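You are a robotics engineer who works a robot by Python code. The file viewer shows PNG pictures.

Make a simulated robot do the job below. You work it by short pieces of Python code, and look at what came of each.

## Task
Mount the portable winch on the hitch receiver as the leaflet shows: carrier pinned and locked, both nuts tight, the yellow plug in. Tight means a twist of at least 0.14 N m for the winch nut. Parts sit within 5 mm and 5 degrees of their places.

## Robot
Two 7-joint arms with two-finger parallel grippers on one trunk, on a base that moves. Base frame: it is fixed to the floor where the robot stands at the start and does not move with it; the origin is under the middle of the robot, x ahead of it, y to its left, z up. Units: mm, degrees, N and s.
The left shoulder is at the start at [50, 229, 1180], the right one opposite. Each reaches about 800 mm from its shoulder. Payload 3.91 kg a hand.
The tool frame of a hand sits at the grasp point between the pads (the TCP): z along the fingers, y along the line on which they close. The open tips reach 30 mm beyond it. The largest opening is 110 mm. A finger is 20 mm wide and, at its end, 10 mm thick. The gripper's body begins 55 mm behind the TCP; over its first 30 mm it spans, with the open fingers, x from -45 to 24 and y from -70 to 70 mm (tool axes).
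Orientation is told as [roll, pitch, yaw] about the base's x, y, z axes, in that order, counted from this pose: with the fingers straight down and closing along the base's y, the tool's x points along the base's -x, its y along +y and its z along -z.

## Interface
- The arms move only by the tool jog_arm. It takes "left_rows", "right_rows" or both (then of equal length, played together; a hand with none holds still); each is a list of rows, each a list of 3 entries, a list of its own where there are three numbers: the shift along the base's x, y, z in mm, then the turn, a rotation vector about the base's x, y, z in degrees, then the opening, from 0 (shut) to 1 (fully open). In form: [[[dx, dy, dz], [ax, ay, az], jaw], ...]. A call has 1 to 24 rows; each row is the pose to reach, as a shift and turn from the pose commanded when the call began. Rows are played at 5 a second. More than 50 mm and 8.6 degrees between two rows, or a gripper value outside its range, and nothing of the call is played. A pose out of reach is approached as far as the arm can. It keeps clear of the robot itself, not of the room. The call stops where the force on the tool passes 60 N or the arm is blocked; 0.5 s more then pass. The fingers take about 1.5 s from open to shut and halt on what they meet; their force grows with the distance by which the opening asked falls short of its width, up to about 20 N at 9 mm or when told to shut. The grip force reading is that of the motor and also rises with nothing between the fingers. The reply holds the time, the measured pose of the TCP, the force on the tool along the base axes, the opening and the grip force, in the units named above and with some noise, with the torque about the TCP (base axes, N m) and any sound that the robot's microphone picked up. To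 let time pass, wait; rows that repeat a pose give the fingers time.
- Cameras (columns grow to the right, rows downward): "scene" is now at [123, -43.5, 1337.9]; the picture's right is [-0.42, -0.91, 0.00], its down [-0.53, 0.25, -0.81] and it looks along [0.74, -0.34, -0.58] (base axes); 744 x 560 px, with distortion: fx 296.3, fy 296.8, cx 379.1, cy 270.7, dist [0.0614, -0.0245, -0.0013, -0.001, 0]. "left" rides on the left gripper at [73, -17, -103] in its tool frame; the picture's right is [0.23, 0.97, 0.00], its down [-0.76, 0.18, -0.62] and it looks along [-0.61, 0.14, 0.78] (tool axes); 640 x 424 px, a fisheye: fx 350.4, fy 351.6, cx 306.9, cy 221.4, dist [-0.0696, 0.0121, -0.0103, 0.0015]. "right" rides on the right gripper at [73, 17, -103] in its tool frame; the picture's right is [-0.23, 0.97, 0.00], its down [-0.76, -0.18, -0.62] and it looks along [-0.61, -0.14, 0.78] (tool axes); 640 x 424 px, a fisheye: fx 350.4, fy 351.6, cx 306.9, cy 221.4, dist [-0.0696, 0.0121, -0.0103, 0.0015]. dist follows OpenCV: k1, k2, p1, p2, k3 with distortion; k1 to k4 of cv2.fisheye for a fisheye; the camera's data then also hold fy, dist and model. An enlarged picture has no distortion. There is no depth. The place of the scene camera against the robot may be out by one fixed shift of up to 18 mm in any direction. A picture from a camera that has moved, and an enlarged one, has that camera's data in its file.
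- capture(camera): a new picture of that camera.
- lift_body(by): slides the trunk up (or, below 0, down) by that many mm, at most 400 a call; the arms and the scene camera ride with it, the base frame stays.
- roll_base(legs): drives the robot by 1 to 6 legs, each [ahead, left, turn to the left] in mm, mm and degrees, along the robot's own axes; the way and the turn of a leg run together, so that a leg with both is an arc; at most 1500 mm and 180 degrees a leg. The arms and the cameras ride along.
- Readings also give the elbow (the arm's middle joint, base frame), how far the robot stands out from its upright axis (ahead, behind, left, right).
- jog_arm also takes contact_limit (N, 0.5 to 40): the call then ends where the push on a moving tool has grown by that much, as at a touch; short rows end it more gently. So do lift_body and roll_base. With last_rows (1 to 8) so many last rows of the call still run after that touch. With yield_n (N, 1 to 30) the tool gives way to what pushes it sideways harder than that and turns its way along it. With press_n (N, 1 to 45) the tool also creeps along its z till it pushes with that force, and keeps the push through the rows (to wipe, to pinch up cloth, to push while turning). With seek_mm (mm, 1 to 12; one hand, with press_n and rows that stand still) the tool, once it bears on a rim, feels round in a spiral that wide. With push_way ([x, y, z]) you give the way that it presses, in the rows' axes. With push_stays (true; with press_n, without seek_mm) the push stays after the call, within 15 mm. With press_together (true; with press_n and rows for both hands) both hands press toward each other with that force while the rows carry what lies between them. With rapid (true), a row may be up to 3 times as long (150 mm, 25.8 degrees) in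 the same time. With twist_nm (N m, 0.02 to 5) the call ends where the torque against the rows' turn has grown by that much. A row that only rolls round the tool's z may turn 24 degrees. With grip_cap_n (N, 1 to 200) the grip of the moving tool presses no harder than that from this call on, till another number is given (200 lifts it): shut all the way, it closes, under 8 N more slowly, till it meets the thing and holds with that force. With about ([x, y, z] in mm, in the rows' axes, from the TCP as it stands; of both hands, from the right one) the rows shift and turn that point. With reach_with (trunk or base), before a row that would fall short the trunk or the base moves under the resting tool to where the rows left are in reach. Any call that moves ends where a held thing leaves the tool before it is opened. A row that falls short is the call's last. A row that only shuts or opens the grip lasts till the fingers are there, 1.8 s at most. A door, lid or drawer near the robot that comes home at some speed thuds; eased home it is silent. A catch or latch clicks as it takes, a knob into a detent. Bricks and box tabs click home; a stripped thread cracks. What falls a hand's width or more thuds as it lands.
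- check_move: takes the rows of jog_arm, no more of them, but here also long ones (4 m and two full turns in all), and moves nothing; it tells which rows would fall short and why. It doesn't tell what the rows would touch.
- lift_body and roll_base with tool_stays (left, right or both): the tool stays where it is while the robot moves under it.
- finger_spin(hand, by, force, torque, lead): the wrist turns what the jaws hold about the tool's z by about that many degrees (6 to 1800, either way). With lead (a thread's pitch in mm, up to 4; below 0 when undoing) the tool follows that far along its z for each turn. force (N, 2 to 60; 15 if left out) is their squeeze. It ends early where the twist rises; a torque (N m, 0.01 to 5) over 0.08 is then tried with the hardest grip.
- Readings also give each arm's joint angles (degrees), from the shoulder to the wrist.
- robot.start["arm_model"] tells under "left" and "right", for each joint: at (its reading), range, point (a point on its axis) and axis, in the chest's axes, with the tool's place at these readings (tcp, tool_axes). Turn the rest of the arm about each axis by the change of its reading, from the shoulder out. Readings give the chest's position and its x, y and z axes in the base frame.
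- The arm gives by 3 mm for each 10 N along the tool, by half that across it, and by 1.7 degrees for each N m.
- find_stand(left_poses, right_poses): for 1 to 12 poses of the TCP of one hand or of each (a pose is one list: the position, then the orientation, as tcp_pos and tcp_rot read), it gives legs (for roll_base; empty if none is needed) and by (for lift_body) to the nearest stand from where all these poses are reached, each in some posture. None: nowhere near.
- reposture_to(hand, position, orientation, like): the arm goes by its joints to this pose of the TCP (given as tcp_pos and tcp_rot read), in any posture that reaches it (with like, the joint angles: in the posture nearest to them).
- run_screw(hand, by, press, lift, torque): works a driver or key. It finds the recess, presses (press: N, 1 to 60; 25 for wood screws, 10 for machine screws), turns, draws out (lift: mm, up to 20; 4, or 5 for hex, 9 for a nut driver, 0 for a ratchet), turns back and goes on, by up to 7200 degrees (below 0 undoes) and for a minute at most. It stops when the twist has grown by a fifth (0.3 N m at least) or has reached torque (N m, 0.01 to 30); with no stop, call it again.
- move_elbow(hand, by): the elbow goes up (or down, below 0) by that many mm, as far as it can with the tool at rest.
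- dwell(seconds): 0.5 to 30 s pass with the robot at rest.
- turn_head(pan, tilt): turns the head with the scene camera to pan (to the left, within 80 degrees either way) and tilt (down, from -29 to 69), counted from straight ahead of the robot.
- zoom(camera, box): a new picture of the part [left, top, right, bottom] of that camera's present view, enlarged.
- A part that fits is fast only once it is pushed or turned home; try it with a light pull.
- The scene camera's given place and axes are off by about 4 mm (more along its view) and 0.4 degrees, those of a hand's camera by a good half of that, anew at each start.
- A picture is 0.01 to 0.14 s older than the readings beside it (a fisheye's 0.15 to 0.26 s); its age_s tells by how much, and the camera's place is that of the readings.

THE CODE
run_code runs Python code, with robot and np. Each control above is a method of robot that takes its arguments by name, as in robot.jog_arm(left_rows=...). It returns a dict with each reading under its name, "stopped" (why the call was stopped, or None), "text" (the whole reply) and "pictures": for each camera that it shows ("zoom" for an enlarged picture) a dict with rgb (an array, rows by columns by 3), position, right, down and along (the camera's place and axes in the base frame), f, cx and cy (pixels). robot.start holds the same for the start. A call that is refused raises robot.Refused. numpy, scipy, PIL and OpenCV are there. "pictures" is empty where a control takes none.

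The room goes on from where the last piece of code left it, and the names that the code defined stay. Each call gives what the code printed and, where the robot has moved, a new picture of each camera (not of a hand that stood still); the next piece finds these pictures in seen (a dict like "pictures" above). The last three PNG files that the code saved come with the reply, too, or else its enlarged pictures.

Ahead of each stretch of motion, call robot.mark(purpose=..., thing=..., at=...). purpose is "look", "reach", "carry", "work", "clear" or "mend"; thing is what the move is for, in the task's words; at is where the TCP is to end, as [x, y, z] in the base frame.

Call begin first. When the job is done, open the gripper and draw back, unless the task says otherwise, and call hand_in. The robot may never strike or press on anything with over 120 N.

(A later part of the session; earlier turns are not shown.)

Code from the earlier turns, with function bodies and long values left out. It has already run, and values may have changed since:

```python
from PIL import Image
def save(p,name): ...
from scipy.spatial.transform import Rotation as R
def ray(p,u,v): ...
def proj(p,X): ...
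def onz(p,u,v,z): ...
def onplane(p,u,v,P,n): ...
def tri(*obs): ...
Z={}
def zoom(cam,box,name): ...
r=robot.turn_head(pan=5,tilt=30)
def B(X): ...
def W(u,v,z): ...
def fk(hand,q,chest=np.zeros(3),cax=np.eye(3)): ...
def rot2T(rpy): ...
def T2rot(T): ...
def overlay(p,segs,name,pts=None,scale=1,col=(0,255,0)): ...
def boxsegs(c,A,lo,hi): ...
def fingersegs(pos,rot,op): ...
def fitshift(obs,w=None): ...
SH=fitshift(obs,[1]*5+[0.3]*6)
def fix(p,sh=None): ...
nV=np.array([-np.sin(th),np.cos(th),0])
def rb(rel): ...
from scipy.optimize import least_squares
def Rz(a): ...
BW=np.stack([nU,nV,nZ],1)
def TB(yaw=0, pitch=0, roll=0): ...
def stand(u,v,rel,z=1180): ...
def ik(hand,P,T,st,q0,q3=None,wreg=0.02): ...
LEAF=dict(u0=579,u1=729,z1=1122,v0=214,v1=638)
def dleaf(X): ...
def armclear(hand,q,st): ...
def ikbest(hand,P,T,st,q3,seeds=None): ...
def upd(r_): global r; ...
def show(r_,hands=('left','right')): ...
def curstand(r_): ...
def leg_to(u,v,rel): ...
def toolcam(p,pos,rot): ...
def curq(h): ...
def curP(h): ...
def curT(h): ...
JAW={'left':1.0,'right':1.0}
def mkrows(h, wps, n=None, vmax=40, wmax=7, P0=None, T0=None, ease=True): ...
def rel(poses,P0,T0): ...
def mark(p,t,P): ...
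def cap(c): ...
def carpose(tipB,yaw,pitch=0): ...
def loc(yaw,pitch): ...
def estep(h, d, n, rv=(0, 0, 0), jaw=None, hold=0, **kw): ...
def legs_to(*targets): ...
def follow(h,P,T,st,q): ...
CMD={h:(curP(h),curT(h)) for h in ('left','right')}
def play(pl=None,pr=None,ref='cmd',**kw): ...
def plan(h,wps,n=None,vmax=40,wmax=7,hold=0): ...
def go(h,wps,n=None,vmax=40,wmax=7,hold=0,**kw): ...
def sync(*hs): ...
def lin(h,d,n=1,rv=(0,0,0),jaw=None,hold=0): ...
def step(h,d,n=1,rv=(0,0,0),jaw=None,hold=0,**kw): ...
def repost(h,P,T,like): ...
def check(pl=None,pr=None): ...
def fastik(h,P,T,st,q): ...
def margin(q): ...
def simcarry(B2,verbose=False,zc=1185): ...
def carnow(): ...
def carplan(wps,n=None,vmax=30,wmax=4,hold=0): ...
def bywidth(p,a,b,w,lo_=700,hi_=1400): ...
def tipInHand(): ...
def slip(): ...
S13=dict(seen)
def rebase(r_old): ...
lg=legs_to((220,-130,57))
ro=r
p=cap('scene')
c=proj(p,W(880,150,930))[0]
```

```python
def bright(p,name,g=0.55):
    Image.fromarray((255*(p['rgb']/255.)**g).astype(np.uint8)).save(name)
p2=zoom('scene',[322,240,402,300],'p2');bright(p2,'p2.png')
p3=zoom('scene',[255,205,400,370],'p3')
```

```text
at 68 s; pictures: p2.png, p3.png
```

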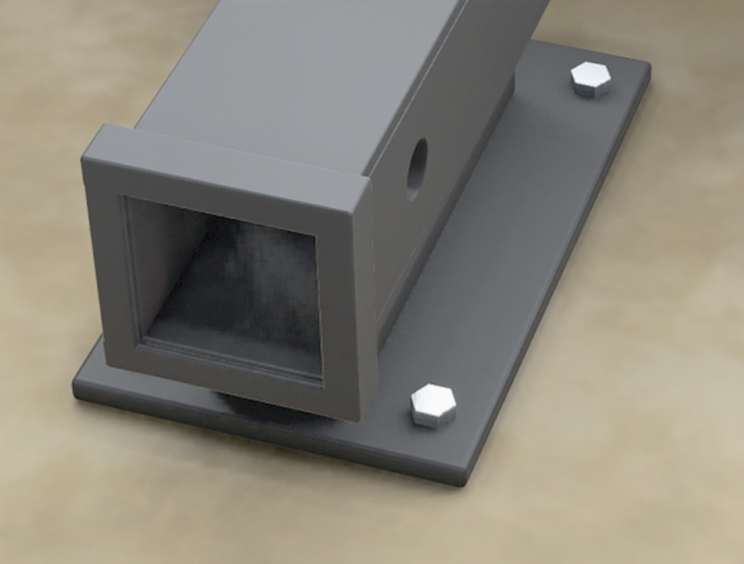

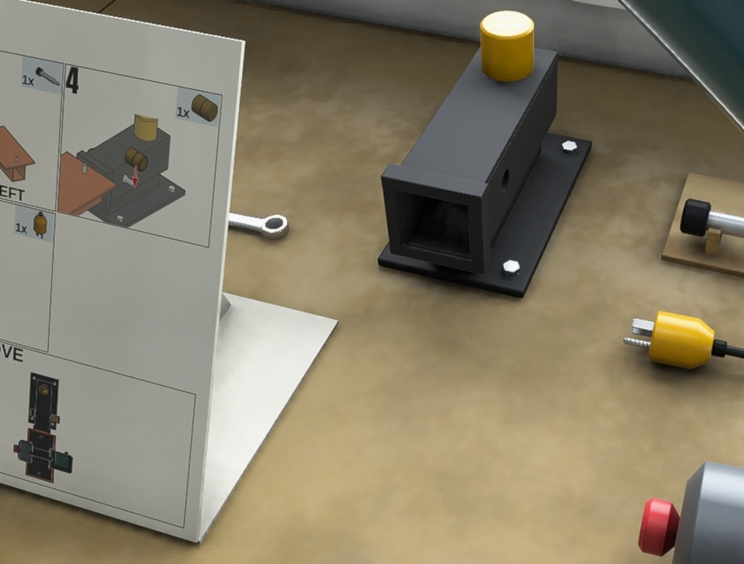

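```python
names=['u0','vc','psi','H','hz','a','m','ct','b','L','bw','b0','bl','bt','hx','sx','sh','lv','lu0','lu1','lz1','lfu','lpsi']
x0=np.array([818,152,0,861,67,36.7,27,14,31,200,60,10,200,6,65,165,72,212,578,727,1123,765,0.])
def recpts(x):
    d=dict(zip(names,x));g=type('g',(),d);o=np.array([g.u0,g.vc,g.H+g.hz]);Rr=Rz(g.psi)
    f=lambda a,b,c:BW@(o+Rr@np.array([a,b,c]))
    zb=-g.hz
    P={'cTL':f(0,g.a,g.a),'cTR':f(0,-g.a,g.a),'cBL':f(0,g.a,-g.a),'cBR':f(0,-g.a,-g.a),'kTL':f(g.ct,g.a,g.a),'kTR':f(g.ct,-g.a,g.a),
       'mTL':f(0,g.m,g.m),'mTR':f(0,-g.m,g.m),'mBL':f(0,g.m,-g.m),'mBR':f(0,-g.m,-g.m),'hR':f(g.hx,-g.b,0),'hL':f(g.hx,g.b,0),
       'bFLt':f(g.b0,g.bw,zb+g.bt),'bFLb':f(g.b0,g.bw,zb),'bFRt':f(g.b0,-g.bw,zb+g.bt),'bFRb':f(g.b0,-g.bw,zb),'bBRt':f(g.b0+g.bl,-g.bw,zb+g.bt),'bBLt':f(g.b0+g.bl,g.bw,zb+g.bt),'bBLb':f(g.b0+g.bl,g.bw,zb),
       'eTL':f(g.L,g.b,g.b),'eTR':f(g.L,-g.b,g.b),'eBR':f(g.L,-g.b,-g.b),'sock':f(g.sx,0,g.sh)}
    k=np.tan(np.radians(g.lpsi))
    P.update(lTop=W(g.lu1,g.lv+k*(g.lu1-650),g.lz1),lBot=W(g.lu0,g.lv+k*(g.lu0-650),g.H),lFoot=W(g.lfu,g.lv+k*(g.lfu-650),g.H+2))
    return P
OB={'p2':dict(cTL=(81,158),cTR=(353,212),cBR=(360,422),cBL=(106,365),kTL=(104,125),kTR=(369,178),mTL=(118,194),mTR=(316,235),mBR=(324,388),mBL=(134,345),hR=(417,168),bFLt=(72,382),bFLb=(74,398),bFRt=(467,470),bFRb=(464,487),bBRt=(651,63)),
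 'p1':dict(eTR=(480,128),eBR=(478,220),sock=(407,88)),'p3':dict(lTop=(242,41),lBot=(198,542),lFoot=(338,321)),
 'c1':dict(cTL=(308,287),cTR=(476,312),cBL=(301,429),cBR=(461,456),mTL=(329,313),mTR=(449,332),mBL=(323,411),mBR=(441,431),bFLb=(258,463),bFRb=(510,513),bBRt=(566,304),eTL=(410,127),eTR=(530,142),sock=(464,86),lTop=(207,9),lFoot=(213,536)),
 'b1':dict(lTop=(663,92),lBot=(584,557),lFoot=(667,391)),
 'l3':dict(eTL=(310,73),sock=(407,72),cTR=(517,418),kTR=(513,389),bBLt=(206,165),lTop=(429,310)),
 'e3':dict(cTL=(470,422),kTL=(467,443),cTR=(367,347),bFLb=(546,460),bBLb=(499,604),eTL=(432,606),hL=(474,490),lTop=(355,203)),
 'e6':dict(sock=(297,345),eTL=(577,503)),'g2':dict(bFLb=(66,343),bBLb=(562,253)),'o2':dict(lFoot=(90,283))}
grp={'p2':0,'p1':0,'p3':0,'c1':1,'b1':1,'l3':2,'e3':3,'e6':3,'g2':4,'o2':5}
def camfix(p,dp,dr):
    q=dict(p);Rr=R.from_rotvec(np.radians(dr)).as_matrix();q['position']=np.array(p['position'])+dp
    for k in ('right','down','along'): q[k]=Rr@np.array(p[k])
    return q
def resid(z):
    x=z[:len(x0)];c=z[len(x0):].reshape(-1,6);P=recpts(x);e=[]
    for n,ob in OB.items():
        g=grp[n];p=camfix(Z[n],c[g,:3]+(SH if g<3 else 0),c[g,3:])
        e+=list(((proj(p,[P[k] for k in ob])-np.array(list(ob.values())))/1.3).ravel())
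    for g in range(6): e+=list(c[g,:3]/(6 if g<3 else 1.5))+list(c[g,3:]/(0.35 if g<3 else 0.25))
    e.append((x[3]-861)/1.0)
    return np.array(e)
s=least_squares(resid,np.r_[x0,np.zeros(36)],loss='soft_l1')
sd=np.sqrt(np.diag(np.linalg.inv(s.jac.T@s.jac)))
REC=dict(zip(names,s.x));print({k:(round(v,2),round(e,2)) for (k,v),e in zip(REC.items(),sd)});print(s.x[len(x0):].reshape(-1,6));print(np.abs(s.fun).max(),np.sqrt(np.mean(s.fun**2)))
print('gusset',B(onz(Z['o2'],107,381,863)),B(onplane(Z['o2'],281,343,onz(Z['o2'],107,381,863),nV)))
```

```text
{'u0': (np.float64(815.77), np.float64(1.78)), 'vc': (np.float64(151.67), np.float64(1.74)), 'psi': (np.float64(0.57), np.float64(0.2)), 'H': (np.float64(861.42), np.float64(1.08)), 'hz': (np.float64(73.96), np.float64(0.73)), 'a': (np.float64(36.84), np.float64(0.21)), 'm': (np.float64(26.92), np.float64(0.22)), 'ct': (np.float64(14.32), np.float64(0.41)), 'b': (np.float64(31.82), np.float64(0.33)), 'L': (np.float64(199.72), np.float64(1.09)), 'bw': (np.float64(59.93), np.float64(0.33)), 'b0': (np.float64(19.61), np.float64(0.77)), 'bl': (np.float64(200.23), np.float64(1.1)), 'bt': (np.float64(6.13), np.float64(0.57)), 'hx': (np.float64(64.68), np.float64(0.63)), 'sx': (np.float64(164.89), np.float64(0.94)), 'sh': (np.float64(72.12), np.float64(0.55)), 'lv': (np.float64(213.06), np.float64(1.69)), 'lu0': (np.float64(577.97), np.float64(2.1)), 'lu1': (np.float64(727.79), np.float64(1.66)), 'lz1': (np.float64(1127.02), np.float64(1.37)), 'lfu': (np.float64(768.3), np.float64(1.85)), 'lpsi': (np.float64(0.27), np.float64(0.35))}
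[[ -6.68   0.85   3.93  -0.38  -0.44   0.  ]
 [-12.34   2.15   3.22  -0.28  -0.48  -0.15]
 [ -3.5    5.51   4.78  -0.36  -0.43  -0.14]
 [  1.27   0.09  -0.22   0.01  -0.14   0.56]
 [ -0.44  -1.43  -1.78   0.01   0.03   0.36]
 [  0.26   0.54  -0.11   0.13  -0.07  -0.02]]
3.2149930851528112 0.9059923112238666
gusset [752.91 295.69 863.  ] [ 717.16  295.69 1100.77]
at 68 s; pictures: none, as the robot has not moved
```

```python
LEAF.update(u0=578,u1=728,z1=1127,v0=213,v1=637)
P0,C0=carnow();print(B(P0),R.from_matrix(BW.T@C0).as_euler('xyz',degrees=True))
wps=[carpose((680,185,1185),-13),carpose((775,118,1140),0),carpose((795,118,1020),0.5),carpose((803,122,940),0.5)]
pl,pr=carplan(wps,vmax=30,wmax=3.5);print(len(pl));print(check(pl[:24],pr[:24]))
qR,qL=curq('right'),curq('left');st=curstand(r)
for (a,b,_),(c_,d_,_) in list(zip(pl,pr))[1::2]:
    qL,e=fastik('left',a,b,st,qL);qR,e_=fastik('right',c_,d_,st,qR)
    print(B(c_).round(),qR.round(),armclear('right',qR,st)[0],B(a).round(),qL.round(),(st[1]@(fk('left',qL,*st)[2][5]-st[0])).round())
```

```text
[ 524.83  301.36 1185.  ] [  0.    0.  -32.3]
21
every row is in reach
[ 506.  305. 1223.] [ 117.    6. -104.   63.  119.  -92.  -39.] [349, 327, 320] [ 262.  439. 1205.] [105.  63. -95.  83. -43.  79. -67.] [490. 408.  83.]
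[ 547.  268. 1223.] [ 118.   16. -104.   74.  117.  -92.  -44.] [361, 318, 293] [ 292.  379. 1205.] [107.  66. -97. 101. -48.  67. -51.] [443. 349.  83.]
[ 588.  232. 1223.] [ 119.   25. -105.   81.  116.  -92.  -51.] [380, 309, 270] [ 323.  319. 1205.] [111.  65. -98. 115. -56.  56. -32.] [397. 288.  83.]
[ 629.  196. 1223.] [ 120.   34. -105.   87.  114.  -94.  -59.] [402, 301, 252] [ 357.  259. 1205.] [ 115.   60. -101.  126.  -68.   47.   -8.] [352. 224.  83.]
[ 675.  155. 1212.] [ 120.   44. -106.   92.  111.  -94.  -69.] [429, 286, 234] [ 398.  191. 1195.] [ 121.   46. -106.  133.  -90.   39.   28.] [306. 147.  72.]
[ 715.  122. 1188.] [ 119.   52. -108.   95.  108.  -94.  -80.] [448, 267, 216] [ 436.  131. 1170.] [ 119.   29. -105.  136. -114.   44.   65.] [264.  77.  47.]
[ 730.  117. 1152.] [ 115.   54. -109.   95.  105.  -90.  -84.] [447, 235, 186] [ 451.  116. 1134.] [ 114.   22. -107.  135. -126.   48.   76.] [255.  54.  11.]
[ 738.  117. 1094.] [ 110.   55. -112.   96.  101.  -83.  -84.] [438, 185, 141] [ 459.  114. 1076.] [ 104.   19. -112.  133. -141.   50.   81.] [258.  46. -46.]
[ 745.  118. 1038.] [ 104.   54. -114.   94.   97.  -76.  -85.] [424, 140, 107] [ 466.  115. 1021.] [  95.   17. -117.  129. -152.   51.   83.] [ 262.   41. -102.]
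[750. 120. 989.] [  98.   52. -116.   91.   95.  -70.  -86.] [406, 108, 95] [471. 117. 971.] [  87.   16. -120.  123. -161.   49.   84.] [ 266.   38. -152.]
at 68 s; pictures: scene
```

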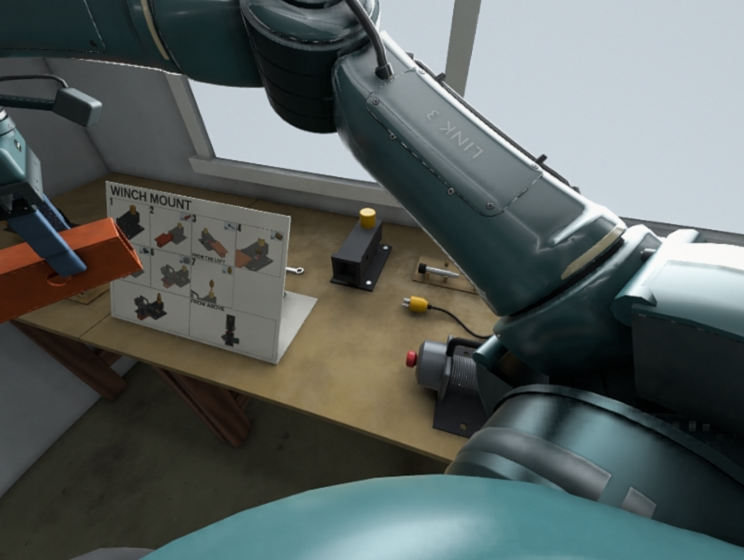

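```python
mark('carry','carrier',W(751,151,973))
play(pl,pr);show(r)
for h in CMD: print(B(CMD[h][0]))
```

```text
stopped: None t 73.0
left B [465.95 116.66 958.2 ] rot [   0.3   44.6 -179.3] F [ -2.18   0.05 -10.3 ] M [-0.02 -0.04 -0.05] open 50.9 gf 19.6 q [  83.   17. -119.  122. -162.   50.   80.] elb [ 155.  326. 1211.] [541, 343, 292]
right B [748.1  117.79 978.3 ] rot [   0.2    0.3 -179.5] F [  1.72   0.55 -10.8 ] M [-0.01 -0.02 -0.05] open 50.8 gf 19.9 q [  98.   52. -117.   91.   94.  -69.  -85.] elb [ 753. -162. 1278.] [404, 104, 96]
base [ 226.14 -126.25 1259.8 ] 57.599999999999994 head [-39.9, 42.0]
[471.52 118.11 960.3 ]
[750.51 121.04 978.  ]
at 73 s; pictures: scene, right, left
```

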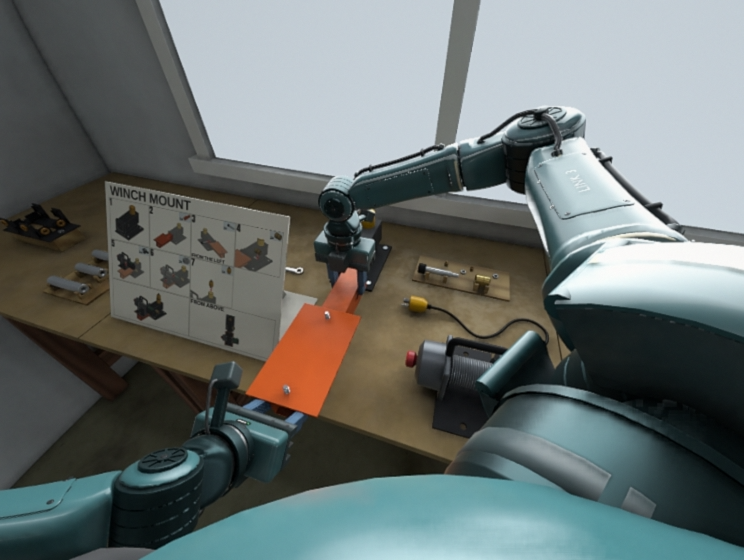

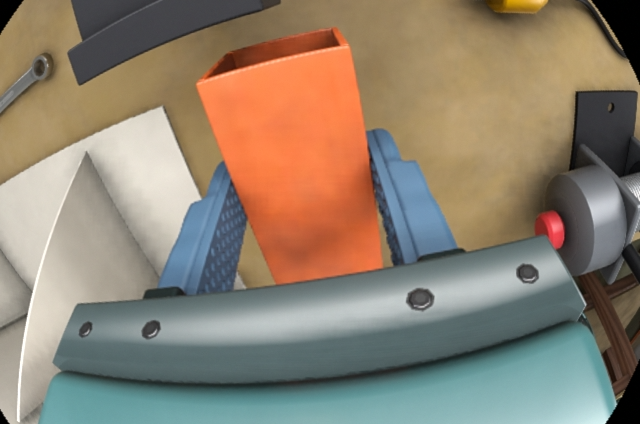

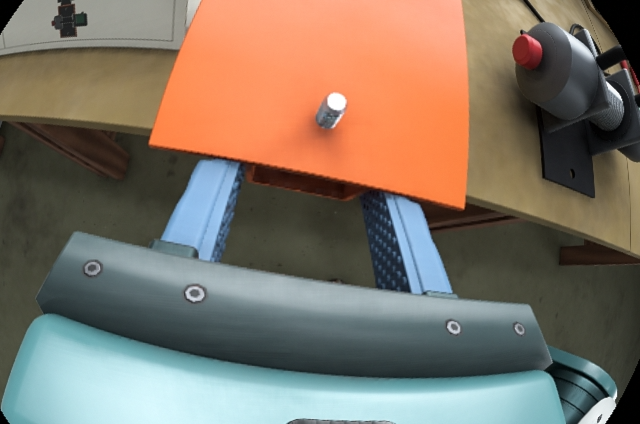

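```python
S16=dict(seen);r16=r
q1=zoom('right',[55,0,370,110],'q1');bright(q1,'q1.png',0.7)
q2=zoom('left',[495,10,640,210],'q2');q3=zoom('right',[520,75,640,295],'q3')
```

```text
at 73 s; pictures: q1.png, q2.png, q3.png
```

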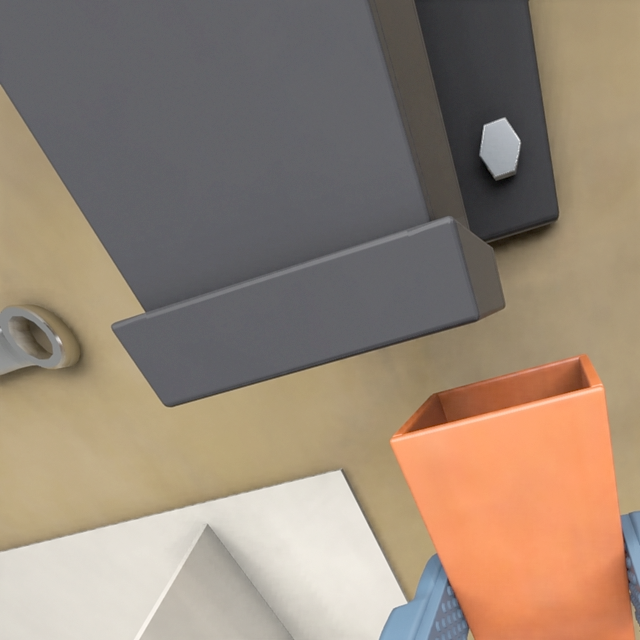

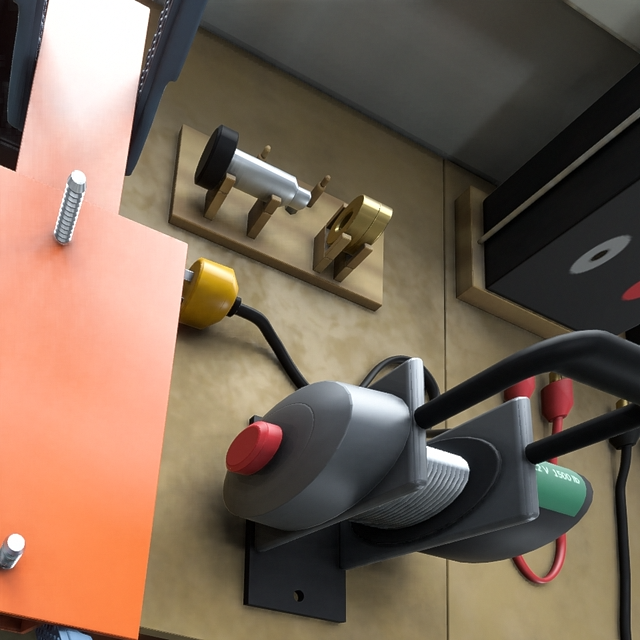

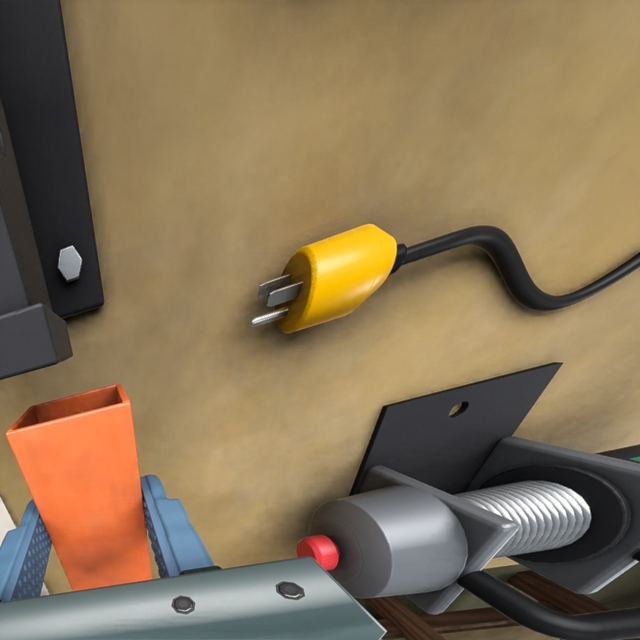

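```python
a,b=bywidth(q1,(165,408),(480,319),73.7);print('collar front',a,b,(a+b)/2)
a,b=bywidth(q1,(110,326),(453,214),73.7);print('collar back',a,b,(a+b)/2)
print('collar BR',B(onplane(q1,506,306,W(*b),nV)))
a,b=bywidth(q1,(389,439),(605,385),50.8);print('tip top',a,b,(a+b)/2)
a,b=bywidth(q1,(437,392),(587,353),50.8);print('tip bottom',a,b,(a+b)/2)
print('body edges',B(onz(q1,144,313,967)),B(onz(q1,0,85,967)),B(onz(q1,429,220,967)),B(onz(q1,370,0,967)))
q4=zoom('left',[130,50,490,260],'q4');q5=zoom('right',[170,10,420,290],'q5')
```

```text
collar front [818.35 190.68 974.68] [818.56 116.98 974.68] [818.46 153.83 974.68]
collar back [833.76 190.78 974.15] [834.31 117.08 974.15] [834.04 153.93 974.15]
collar BR [818.44 117.08 895.66]
tip top [801.31 144.79 974.26] [801.41  93.99 974.26] [801.36 119.39 974.26]
tip bottom [801.45 144.26 917.87] [801.49  93.46 917.87] [801.47 118.86 917.87]
body edges [834.96 187.61 967.  ] [866.84 187.32 967.  ] [835.41 122.79 967.  ] [861.16 122.33 967.  ]
at 73 s; pictures: q4.png, q5.png
```

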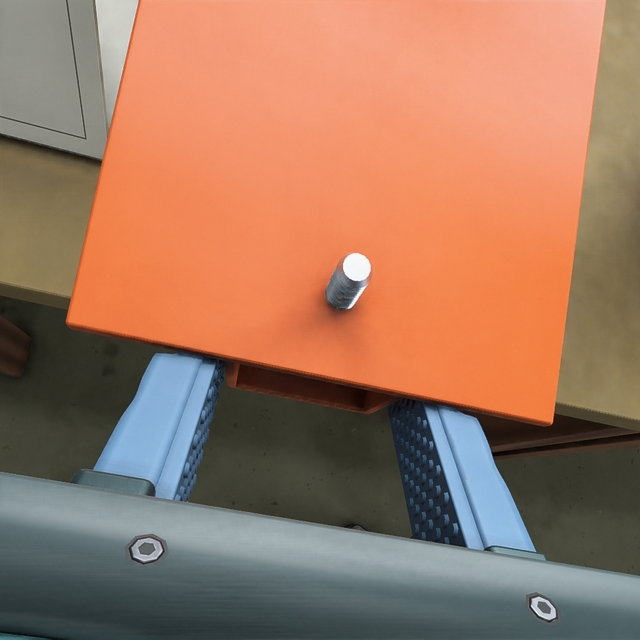

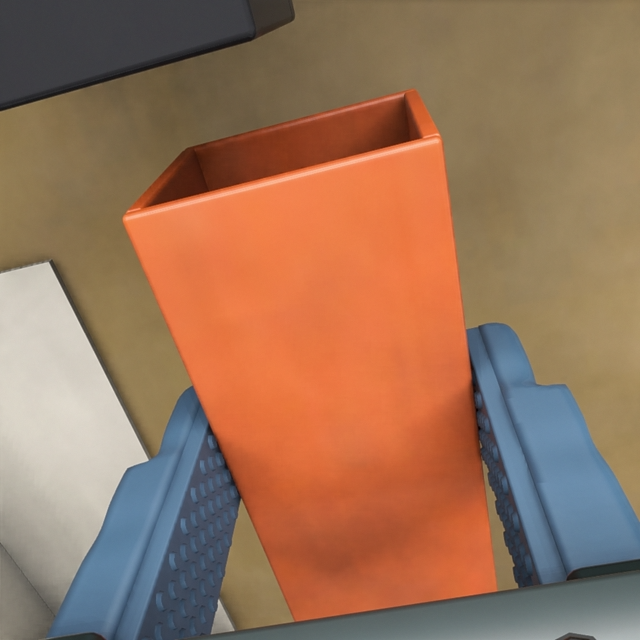

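```python
a,b=bywidth(q4,(65,323),(556,423),120);print('rear',a,b,(a+b)/2)
a,b=bywidth(q5,(122,216),(442,136),50.8);print('tip',a,b,(a+b)/2)
z=a[2];print('tube edges',B(onz(q5,297,621,z)),B(onz(q5,497,586,z)))
print('plate edges',B(onz(q4,130,0,971)),B(onz(q4,65,323,971)),B(onz(q4,607,0,971)),B(onz(q4,556,423,971)))
print('leaflet corner (left cam)',B(onz(q4,102,158,861)),B(onz(S16['left'],180,50,861)))
print('leaflet foot (right cam)',B(onz(q1,341,470,863)),B(onz(q1,408,600,863)),B(onz(q5,51,261,863)),B(onz(q5,232,625,863)))
```

```text
rear [475.23 176.28 971.01] [476.46  56.29 971.01] [475.84 116.28 971.01]
tip [801.13 144.93 973.6 ] [801.24  94.13 973.6 ] [801.18 119.53 973.6 ]
tube edges [703.25 143.52 973.6 ] [704.82  93.95 973.6 ]
plate edges [555.85 179.29 971.  ] [475.23 176.28 971.  ] [601.16  55.52 971.  ] [476.46  56.28 971.  ]
leaflet corner (left cam) [582.54 219.11 861.  ] [581.75 218.52 861.  ]
leaflet foot (right cam) [772.89 216.87 863.  ] [693.04 215.99 863.  ] [773.09 216.24 863.  ] [587.77 217.12 863.  ]
at 73 s; pictures: none, as the robot has not moved
```

```python
def elin(h,d,n,rv=(0,0,0),hold=0,jaw=None):
    P0,T0=CMD[h];j0=JAW[h];j=j0 if jaw is None else jaw;d=BW@np.array(d,float);rv=np.radians(BW@np.array(rv,float))
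    t=np.arange(1,n+1)/n;s=0.4*t+0.6*(1-np.cos(np.pi*t))/2
    p=[(P0+d*k,R.from_rotvec(rv*k).as_matrix()@T0,j0+(j-j0)*k) for k in s];return p+[p[-1]]*hold
play(elin('left',(11,34.2,-6.4),6,(-0.2,0.8,0),2),elin('right',(11,34.5,-10.4),6,(-0.2,0.8,0),2));show(r)
q6=zoom('right',[150,0,420,150],'q6');bright(q6,'q6.png',0.7)
```

```text
stopped: None t 74.9
left B [476.95 150.77 953.7 ] rot [   0.5   43.8 -179. ] F [ -2.34  -1.34 -10.4 ] M [0.02 0.21 0.05] open 50.9 gf 20.2 q [  84.   20. -118.  118. -157.   43.   75.] elb [ 142.  334. 1216.] [554, 321, 270]
right B [758.99 153.52 968.2 ] rot [   0.3   -0.5 -179.4] F [  1.08   0.59 -11.7 ] M [-0.03 -0.06 -0.21] open 50.8 gf 20.1 q [  94.   45. -115.   81.   97.  -69.  -90.] elb [ 745. -127. 1266.] [365, 72, 65]
base [ 226.14 -126.25 1257.2 ] 57.599999999999994 head [-39.9, 42.0]
at 75 s; pictures: scene, right, left, q6.png
```

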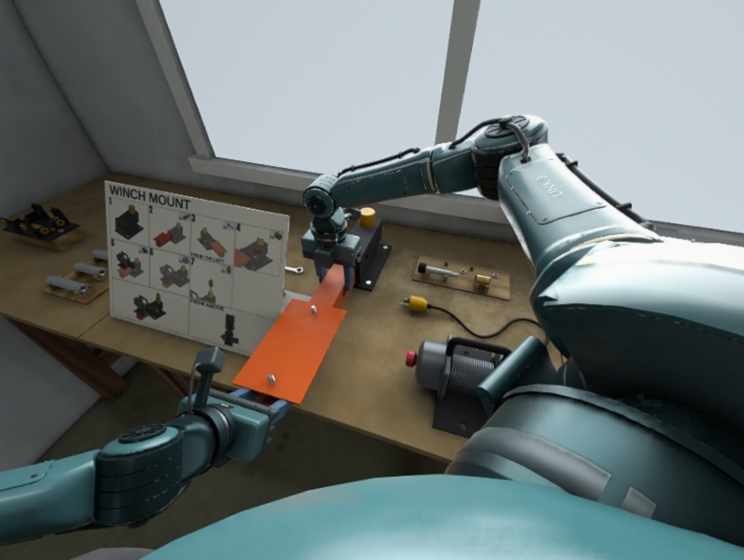

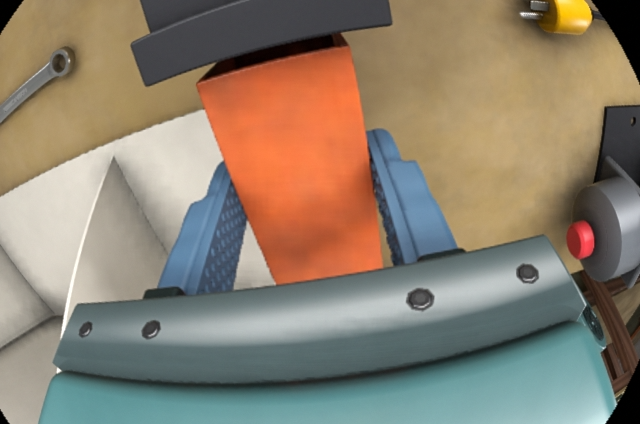

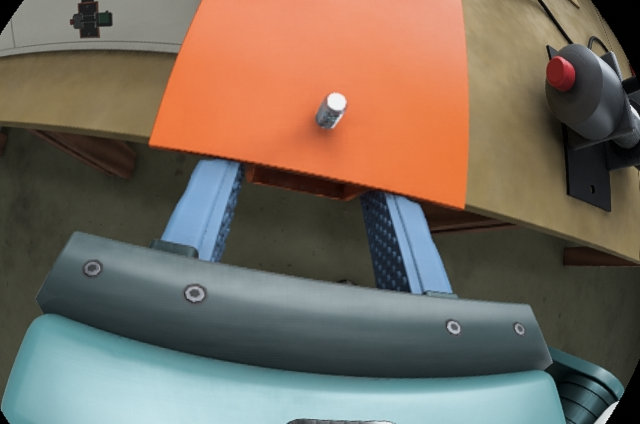

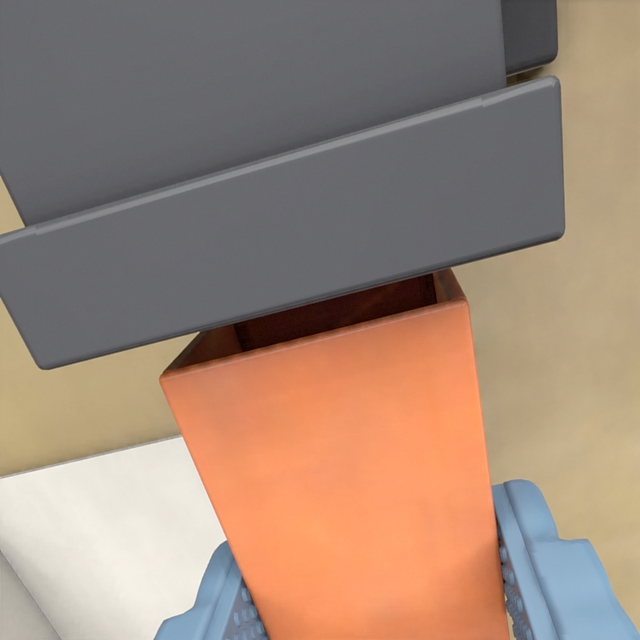

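```python
a,b=bywidth(q6,(40,371),(566,238),73.7);print('collar front',a,b,(a+b)/2)
a,b=bywidth(q6,(159,377),(470,300),50.8);print('tip top',a,b,(a+b)/2)
print(tri((q6,40,371),(q1,165,408))[0]@BW,tri((q6,566,238),(q1,480,319))[0]@BW)
print('body',B(onz(q6,25,228,969.5)),B(onz(q6,507,86,969.5)))
```

```text
collar front [819.07 190.65 975.85] [818.84 116.95 975.85] [818.95 153.8  975.85]
tip top [812.11 179.39 963.01] [812.07 128.59 963.01] [812.09 153.99 963.01]
[818.38 192.92 971.81] [818.67 116.86 975.32]
body [834.84 186.18 969.5 ] [835.   121.87 969.5 ]
at 75 s; pictures: none, as the robot has not moved
```

```python
mark('work','carrier',W(803,153,969))
def two(dl,dr,n,hold=0,**kw): return play(lin('left',dl,n,hold=hold),lin('right',dr,n,hold=hold),**kw)
pl=lin('left',(3,0,-0.8),1);pr=lin('right',(3,-0.2,0.8),1)
for k in range(1,11):
    pl.append((pl[0][0]+W(4.1*k,0.02*k,0),pl[0][1],0.0));pr.append((pr[0][0]+W(4.1*k,0.02*k,0),pr[0][1],0.0))
play(pl,pr,contact_limit=10);show(r)
```

```text
stopped: None t 77.6
left B [520.24 151.27 950.5 ] rot [   0.5   44.  -179.1] F [ -0.42  -1.56 -10.  ] M [-0.08 -0.   -0.02] open 50.9 gf 20.1 q [  83.   14. -116.  109. -152.   41.   72.] elb [ 173.  323. 1213.] [524, 283, 232]
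right B [803.54 153.94 969.1 ] rot [   0.4   -0.4 -179.3] F [  0.63  -0.04 -12.  ] M [ 0.07  0.01 -0.2 ] open 50.8 gf 19.8 q [  92.   45. -113.   71.   99.  -71.  -99.] elb [ 742. -123. 1256.] [360, 100, 95]
base [ 226.14 -126.25 1257.2 ] 57.599999999999994 head [-39.9, 42.0]
at 78 s; pictures: scene, right, left
```

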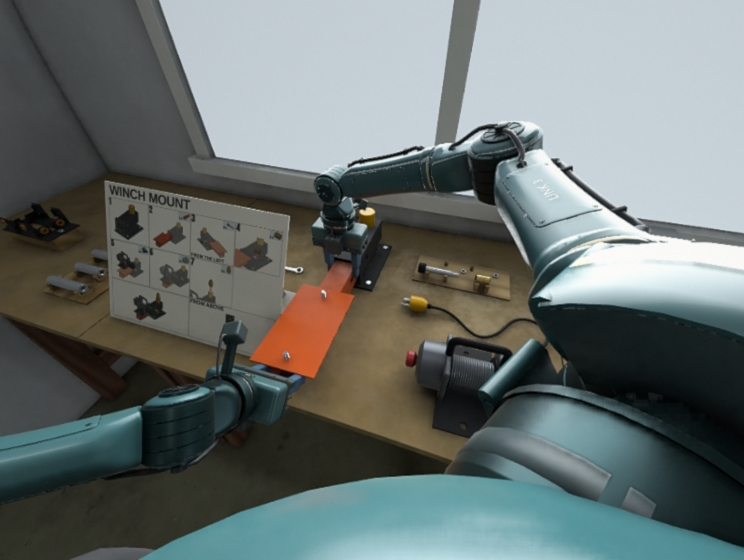

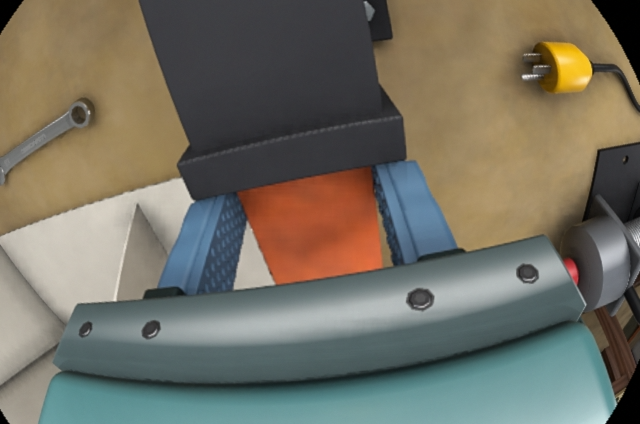

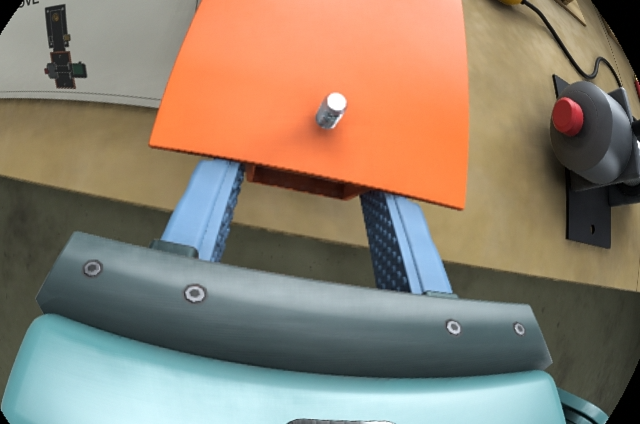

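```python
mark('clear','carrier',W(880,45,1000))
step('right',(0,0,0),jaw=0.6);show(r)
go('right',[(W(800,152,1025),TB(180),0.6),(W(835,95,1035),TB(140),0.55),(W(885,45,1000),TB(90),0.5)],vmax=30,wmax=8);show(r)
```

```text
stopped: None t 78.5
left B [520.24 151.27 951.4 ] rot [   0.    44.  -179.5] F [  0.56  -0.58 -10.5 ] M [ 0.13  0.1  -0.07] open 50.9 gf 20.0 q [  83.   13. -116.  109. -152.   41.   72.] elb [ 173.  318. 1215.] [525, 284, 233]
right B [802.86 154.18 969.4 ] rot [   0.4   -0.5 -179.3] F [0.19 0.05 0.1 ] M [-0.01 -0.    0.04] open 65.9 gf 0.2 q [  92.   45. -113.   71.   99.  -71.  -99.] elb [ 742. -123. 1256.] [361, 101, 96]
base [ 226.14 -126.25 1257.9 ] 57.599999999999994 head [-39.9, 42.0]
stopped: None t 82.4
left B [520.24 151.27 951.5 ] rot [   0.    44.  -179.5] F [  0.31   0.39 -10.5 ] M [ 0.18  0.15 -0.07] open 50.9 gf 19.7 q [  84.   13. -116.  109. -152.   41.   72.] elb [ 173.  318. 1215.] [524, 283, 232]
right B [883.23  43.66 999.6 ] rot [ 0.1  0.4 90.2] F [ 0.11 -0.8   0.5 ] M [ 0.04  0.05 -0.01] open 55.6 gf 0.1 q [ 102.   61. -120.   74.  101.  -72.  -22.] elb [ 754. -215. 1281.] [450, 236, 228]
base [ 226.14 -126.25 1255.5 ] 57.599999999999994 head [-39.9, 42.0]
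at 82 s; pictures: scene, right
```

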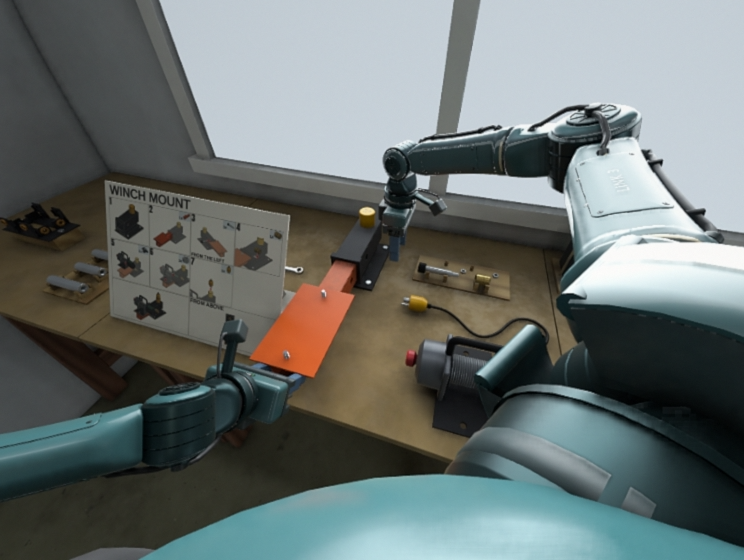

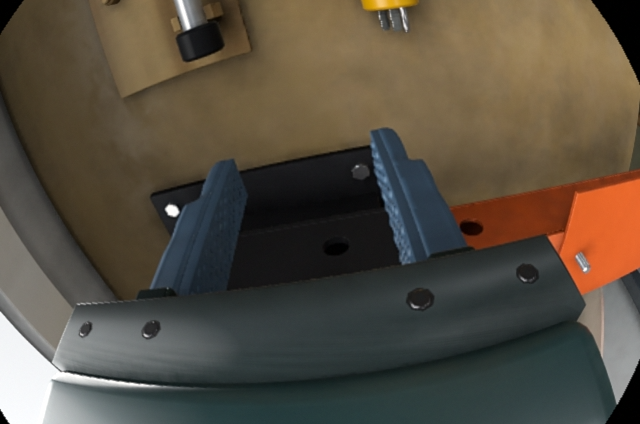

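```python
S17=dict(seen);r17=r
s1=zoom('right',[300,190,500,280],'s1');bright(s1,'s1.png',0.5)
s2=zoom('right',[80,0,440,110],'s2')
```

```text
at 82 s; pictures: s1.png, s2.png
```

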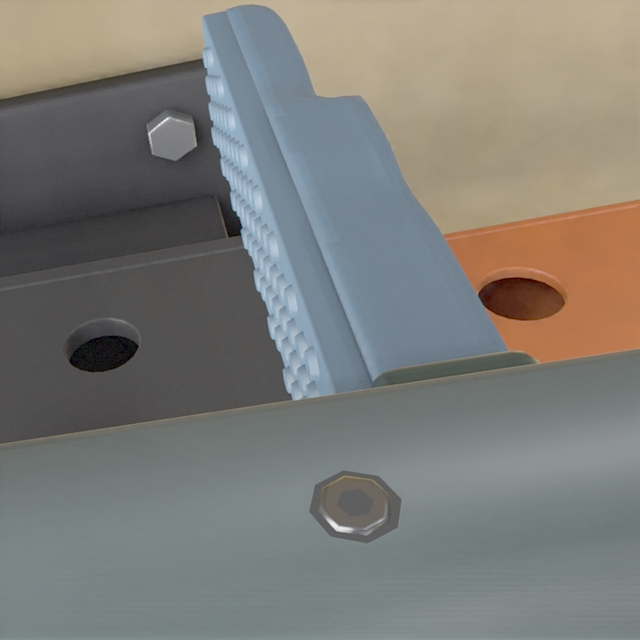

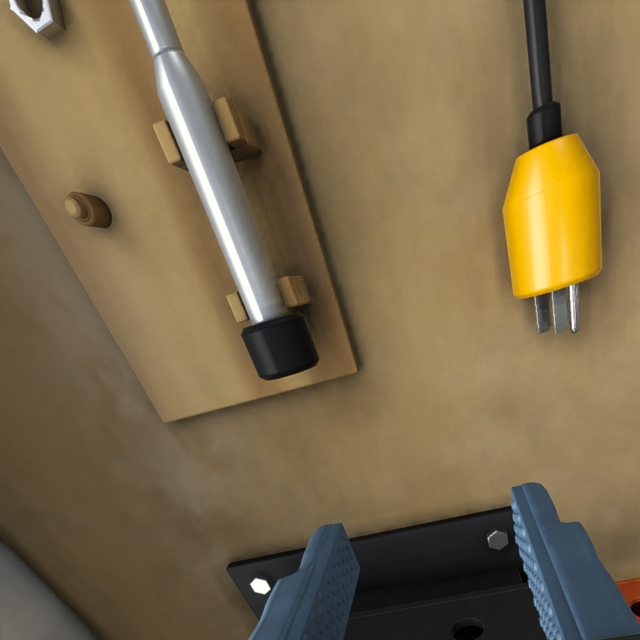

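```python
hr=B(onplane(s1,102.5,344.5,W(0,120.5,0),nV));hc=B(onplane(s1,522,293,W(0,126.9,0),nV));print(hr,hc,hr[0]-hc[0])
print('dia',B(onplane(s1,65,349,W(0,120.5,0),nV))-B(onplane(s1,141,340,W(0,120.5,0),nV)),B(onplane(s1,478,296,W(0,126.9,0),nV))-B(onplane(s1,567,291,W(0,126.9,0),nV)))
mark('work','carrier',CMD['left'][0]+W(91,0,0))
play(pl=elin('left',(87,0.4,0.5),16,hold=2),contact_limit=20);show(r,('left',))
s3=zoom('right',[300,215,370,275],'s3');bright(s3,'s3.png',0.5)
```

```text
[880.27 120.5  937.74] [787.21 126.9  937.1 ] 93.05730326610365
dia [17.66  0.   -1.32] [17.58  0.   -3.13]
stopped: None t 86.7
left B [606.89 150.43 953.  ] rot [   0.    43.8 -179.2] F [-3.66 -0.65 -5.9 ] M [0.14 0.14 0.08] open 50.9 gf 20.4 q [  86.   -1. -116.   89. -139.   34.   66.] elb [ 243.  286. 1225.] [469, 210, 161]
base [ 226.14 -126.25 1256.1 ] 57.599999999999994 head [-39.9, 42.0]
at 87 s; pictures: scene, left, s3.png
```

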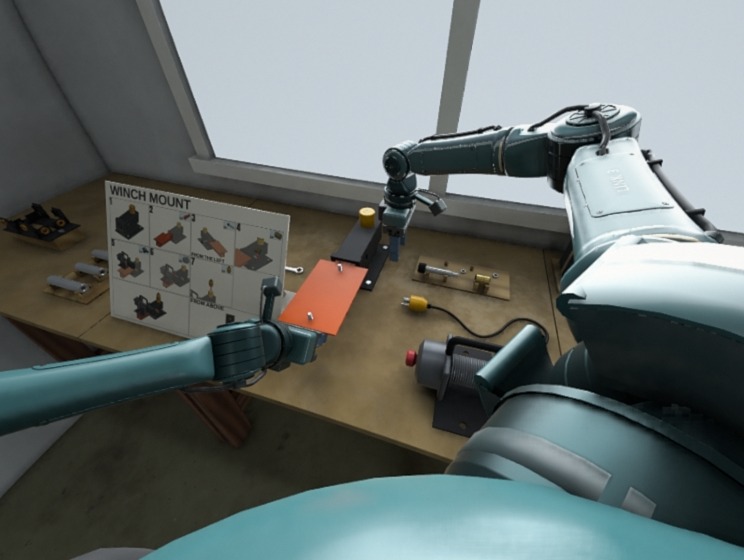

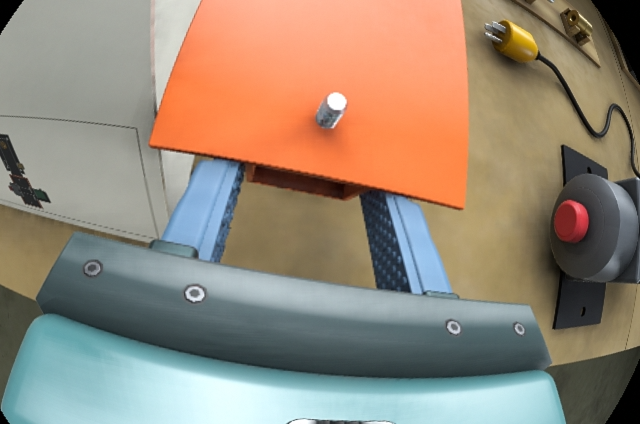

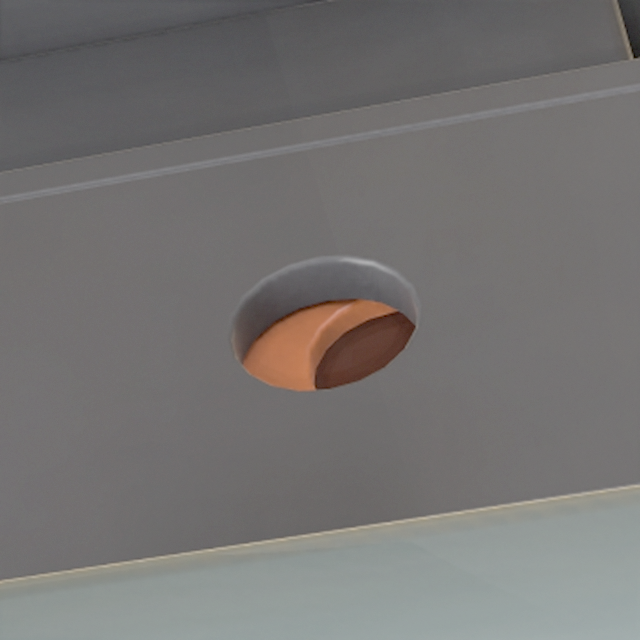

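```python
def circfit(p,pxs,v,rad=None):
    Q=np.array([B(onplane(p,*x,W(0,v,0),nV)) for x in pxs])[:,[0,2]]
    f=(lambda c:np.linalg.norm(Q-c[:2],axis=1)-(c[2] if rad is None else rad))
    s=least_squares(f,np.r_[Q.mean(0)+([-6,3] if rad else 0),8.5]);return s.x,np.abs(s.fun).max()
print(circfit(s3,[(231,340),(250,290),(290,264),(345,254),(400,272),(420,312),(395,358),(315,390),(262,380)],120.5))
print(circfit(s3,[(310,385),(312,350),(328,322),(352,303)],126.9,8.7))
play(pl=elin('left',(6,0,0),3,hold=3),contact_limit=12);show(r,('left',))
s3=zoom('right',[300,215,370,275],'s3');bright(s3,'s3.png',0.5)
```

```text
(array([879.93, 937.34,   9.11]), np.float64(0.16562139205454862))
(array([873.94, 936.55,   8.5 ]), np.float64(0.2684423463627823))
stopped: None t 88.1
left B [612.93 150.26 953.5 ] rot [   0.    44.1 -179.3] F [-4.88  0.48 -5.5 ] M [0.12 0.06 0.04] open 50.9 gf 20.3 q [  85.   -2. -116.   88. -139.   34.   66.] elb [ 243.  281. 1223.] [466, 206, 156]
base [ 226.14 -126.25 1256.1 ] 57.599999999999994 head [-39.9, 42.0]
at 88 s; pictures: scene, left, s3.png
```

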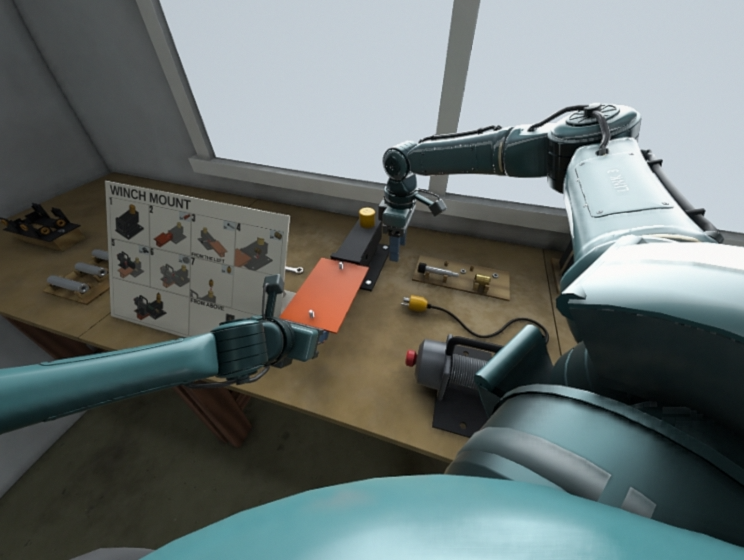

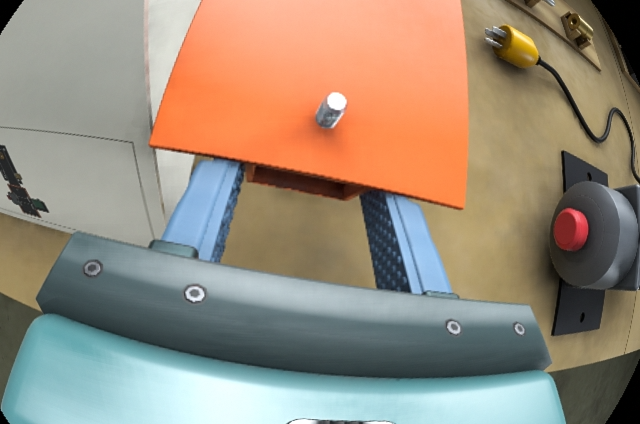

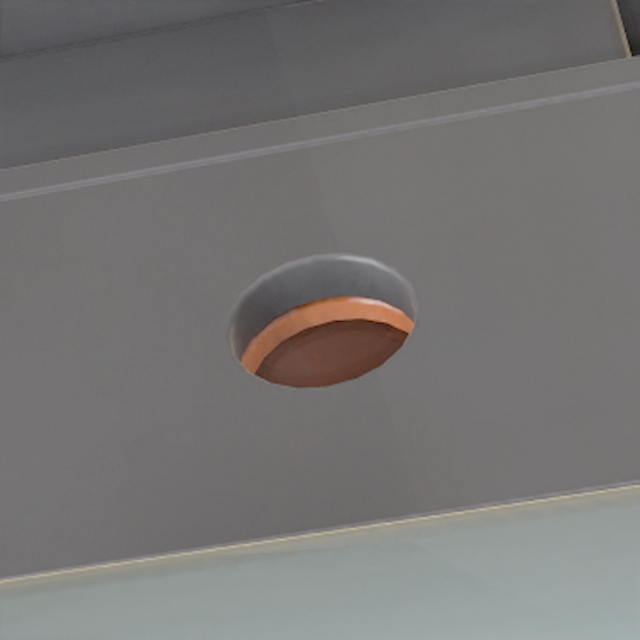

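```python
print(circfit(s3,[(230,337),(250,288),(290,262),(345,252),(400,270),(419,310),(394,356),(315,388),(262,378)],120.5))
print(circfit(s3,[(256,372),(285,340),(330,322),(375,320),(408,333)],129.9))
print(circfit(s3,[(242,358),(275,318),(330,298),(380,300),(413,320)],126))
S18=dict(seen);r18=r
t1=zoom('left',[530,130,640,350],'t1');bright(t1,'t1.png',0.7)
t2=zoom('scene',[395,305,520,445],'t2');bright(t2,'t2.png',0.7)
t3=zoom('left',[100,60,220,260],'t3')
```

```text
(array([879.9 , 936.98,   9.12]), np.float64(0.16982855365535876))
(array([879.82, 936.09,   8.86]), np.float64(0.06588652906504677))
(array([880.05, 937.09,   9.  ]), np.float64(0.07346009937735154))
at 88 s; pictures: t1.png, t2.png, t3.png
```

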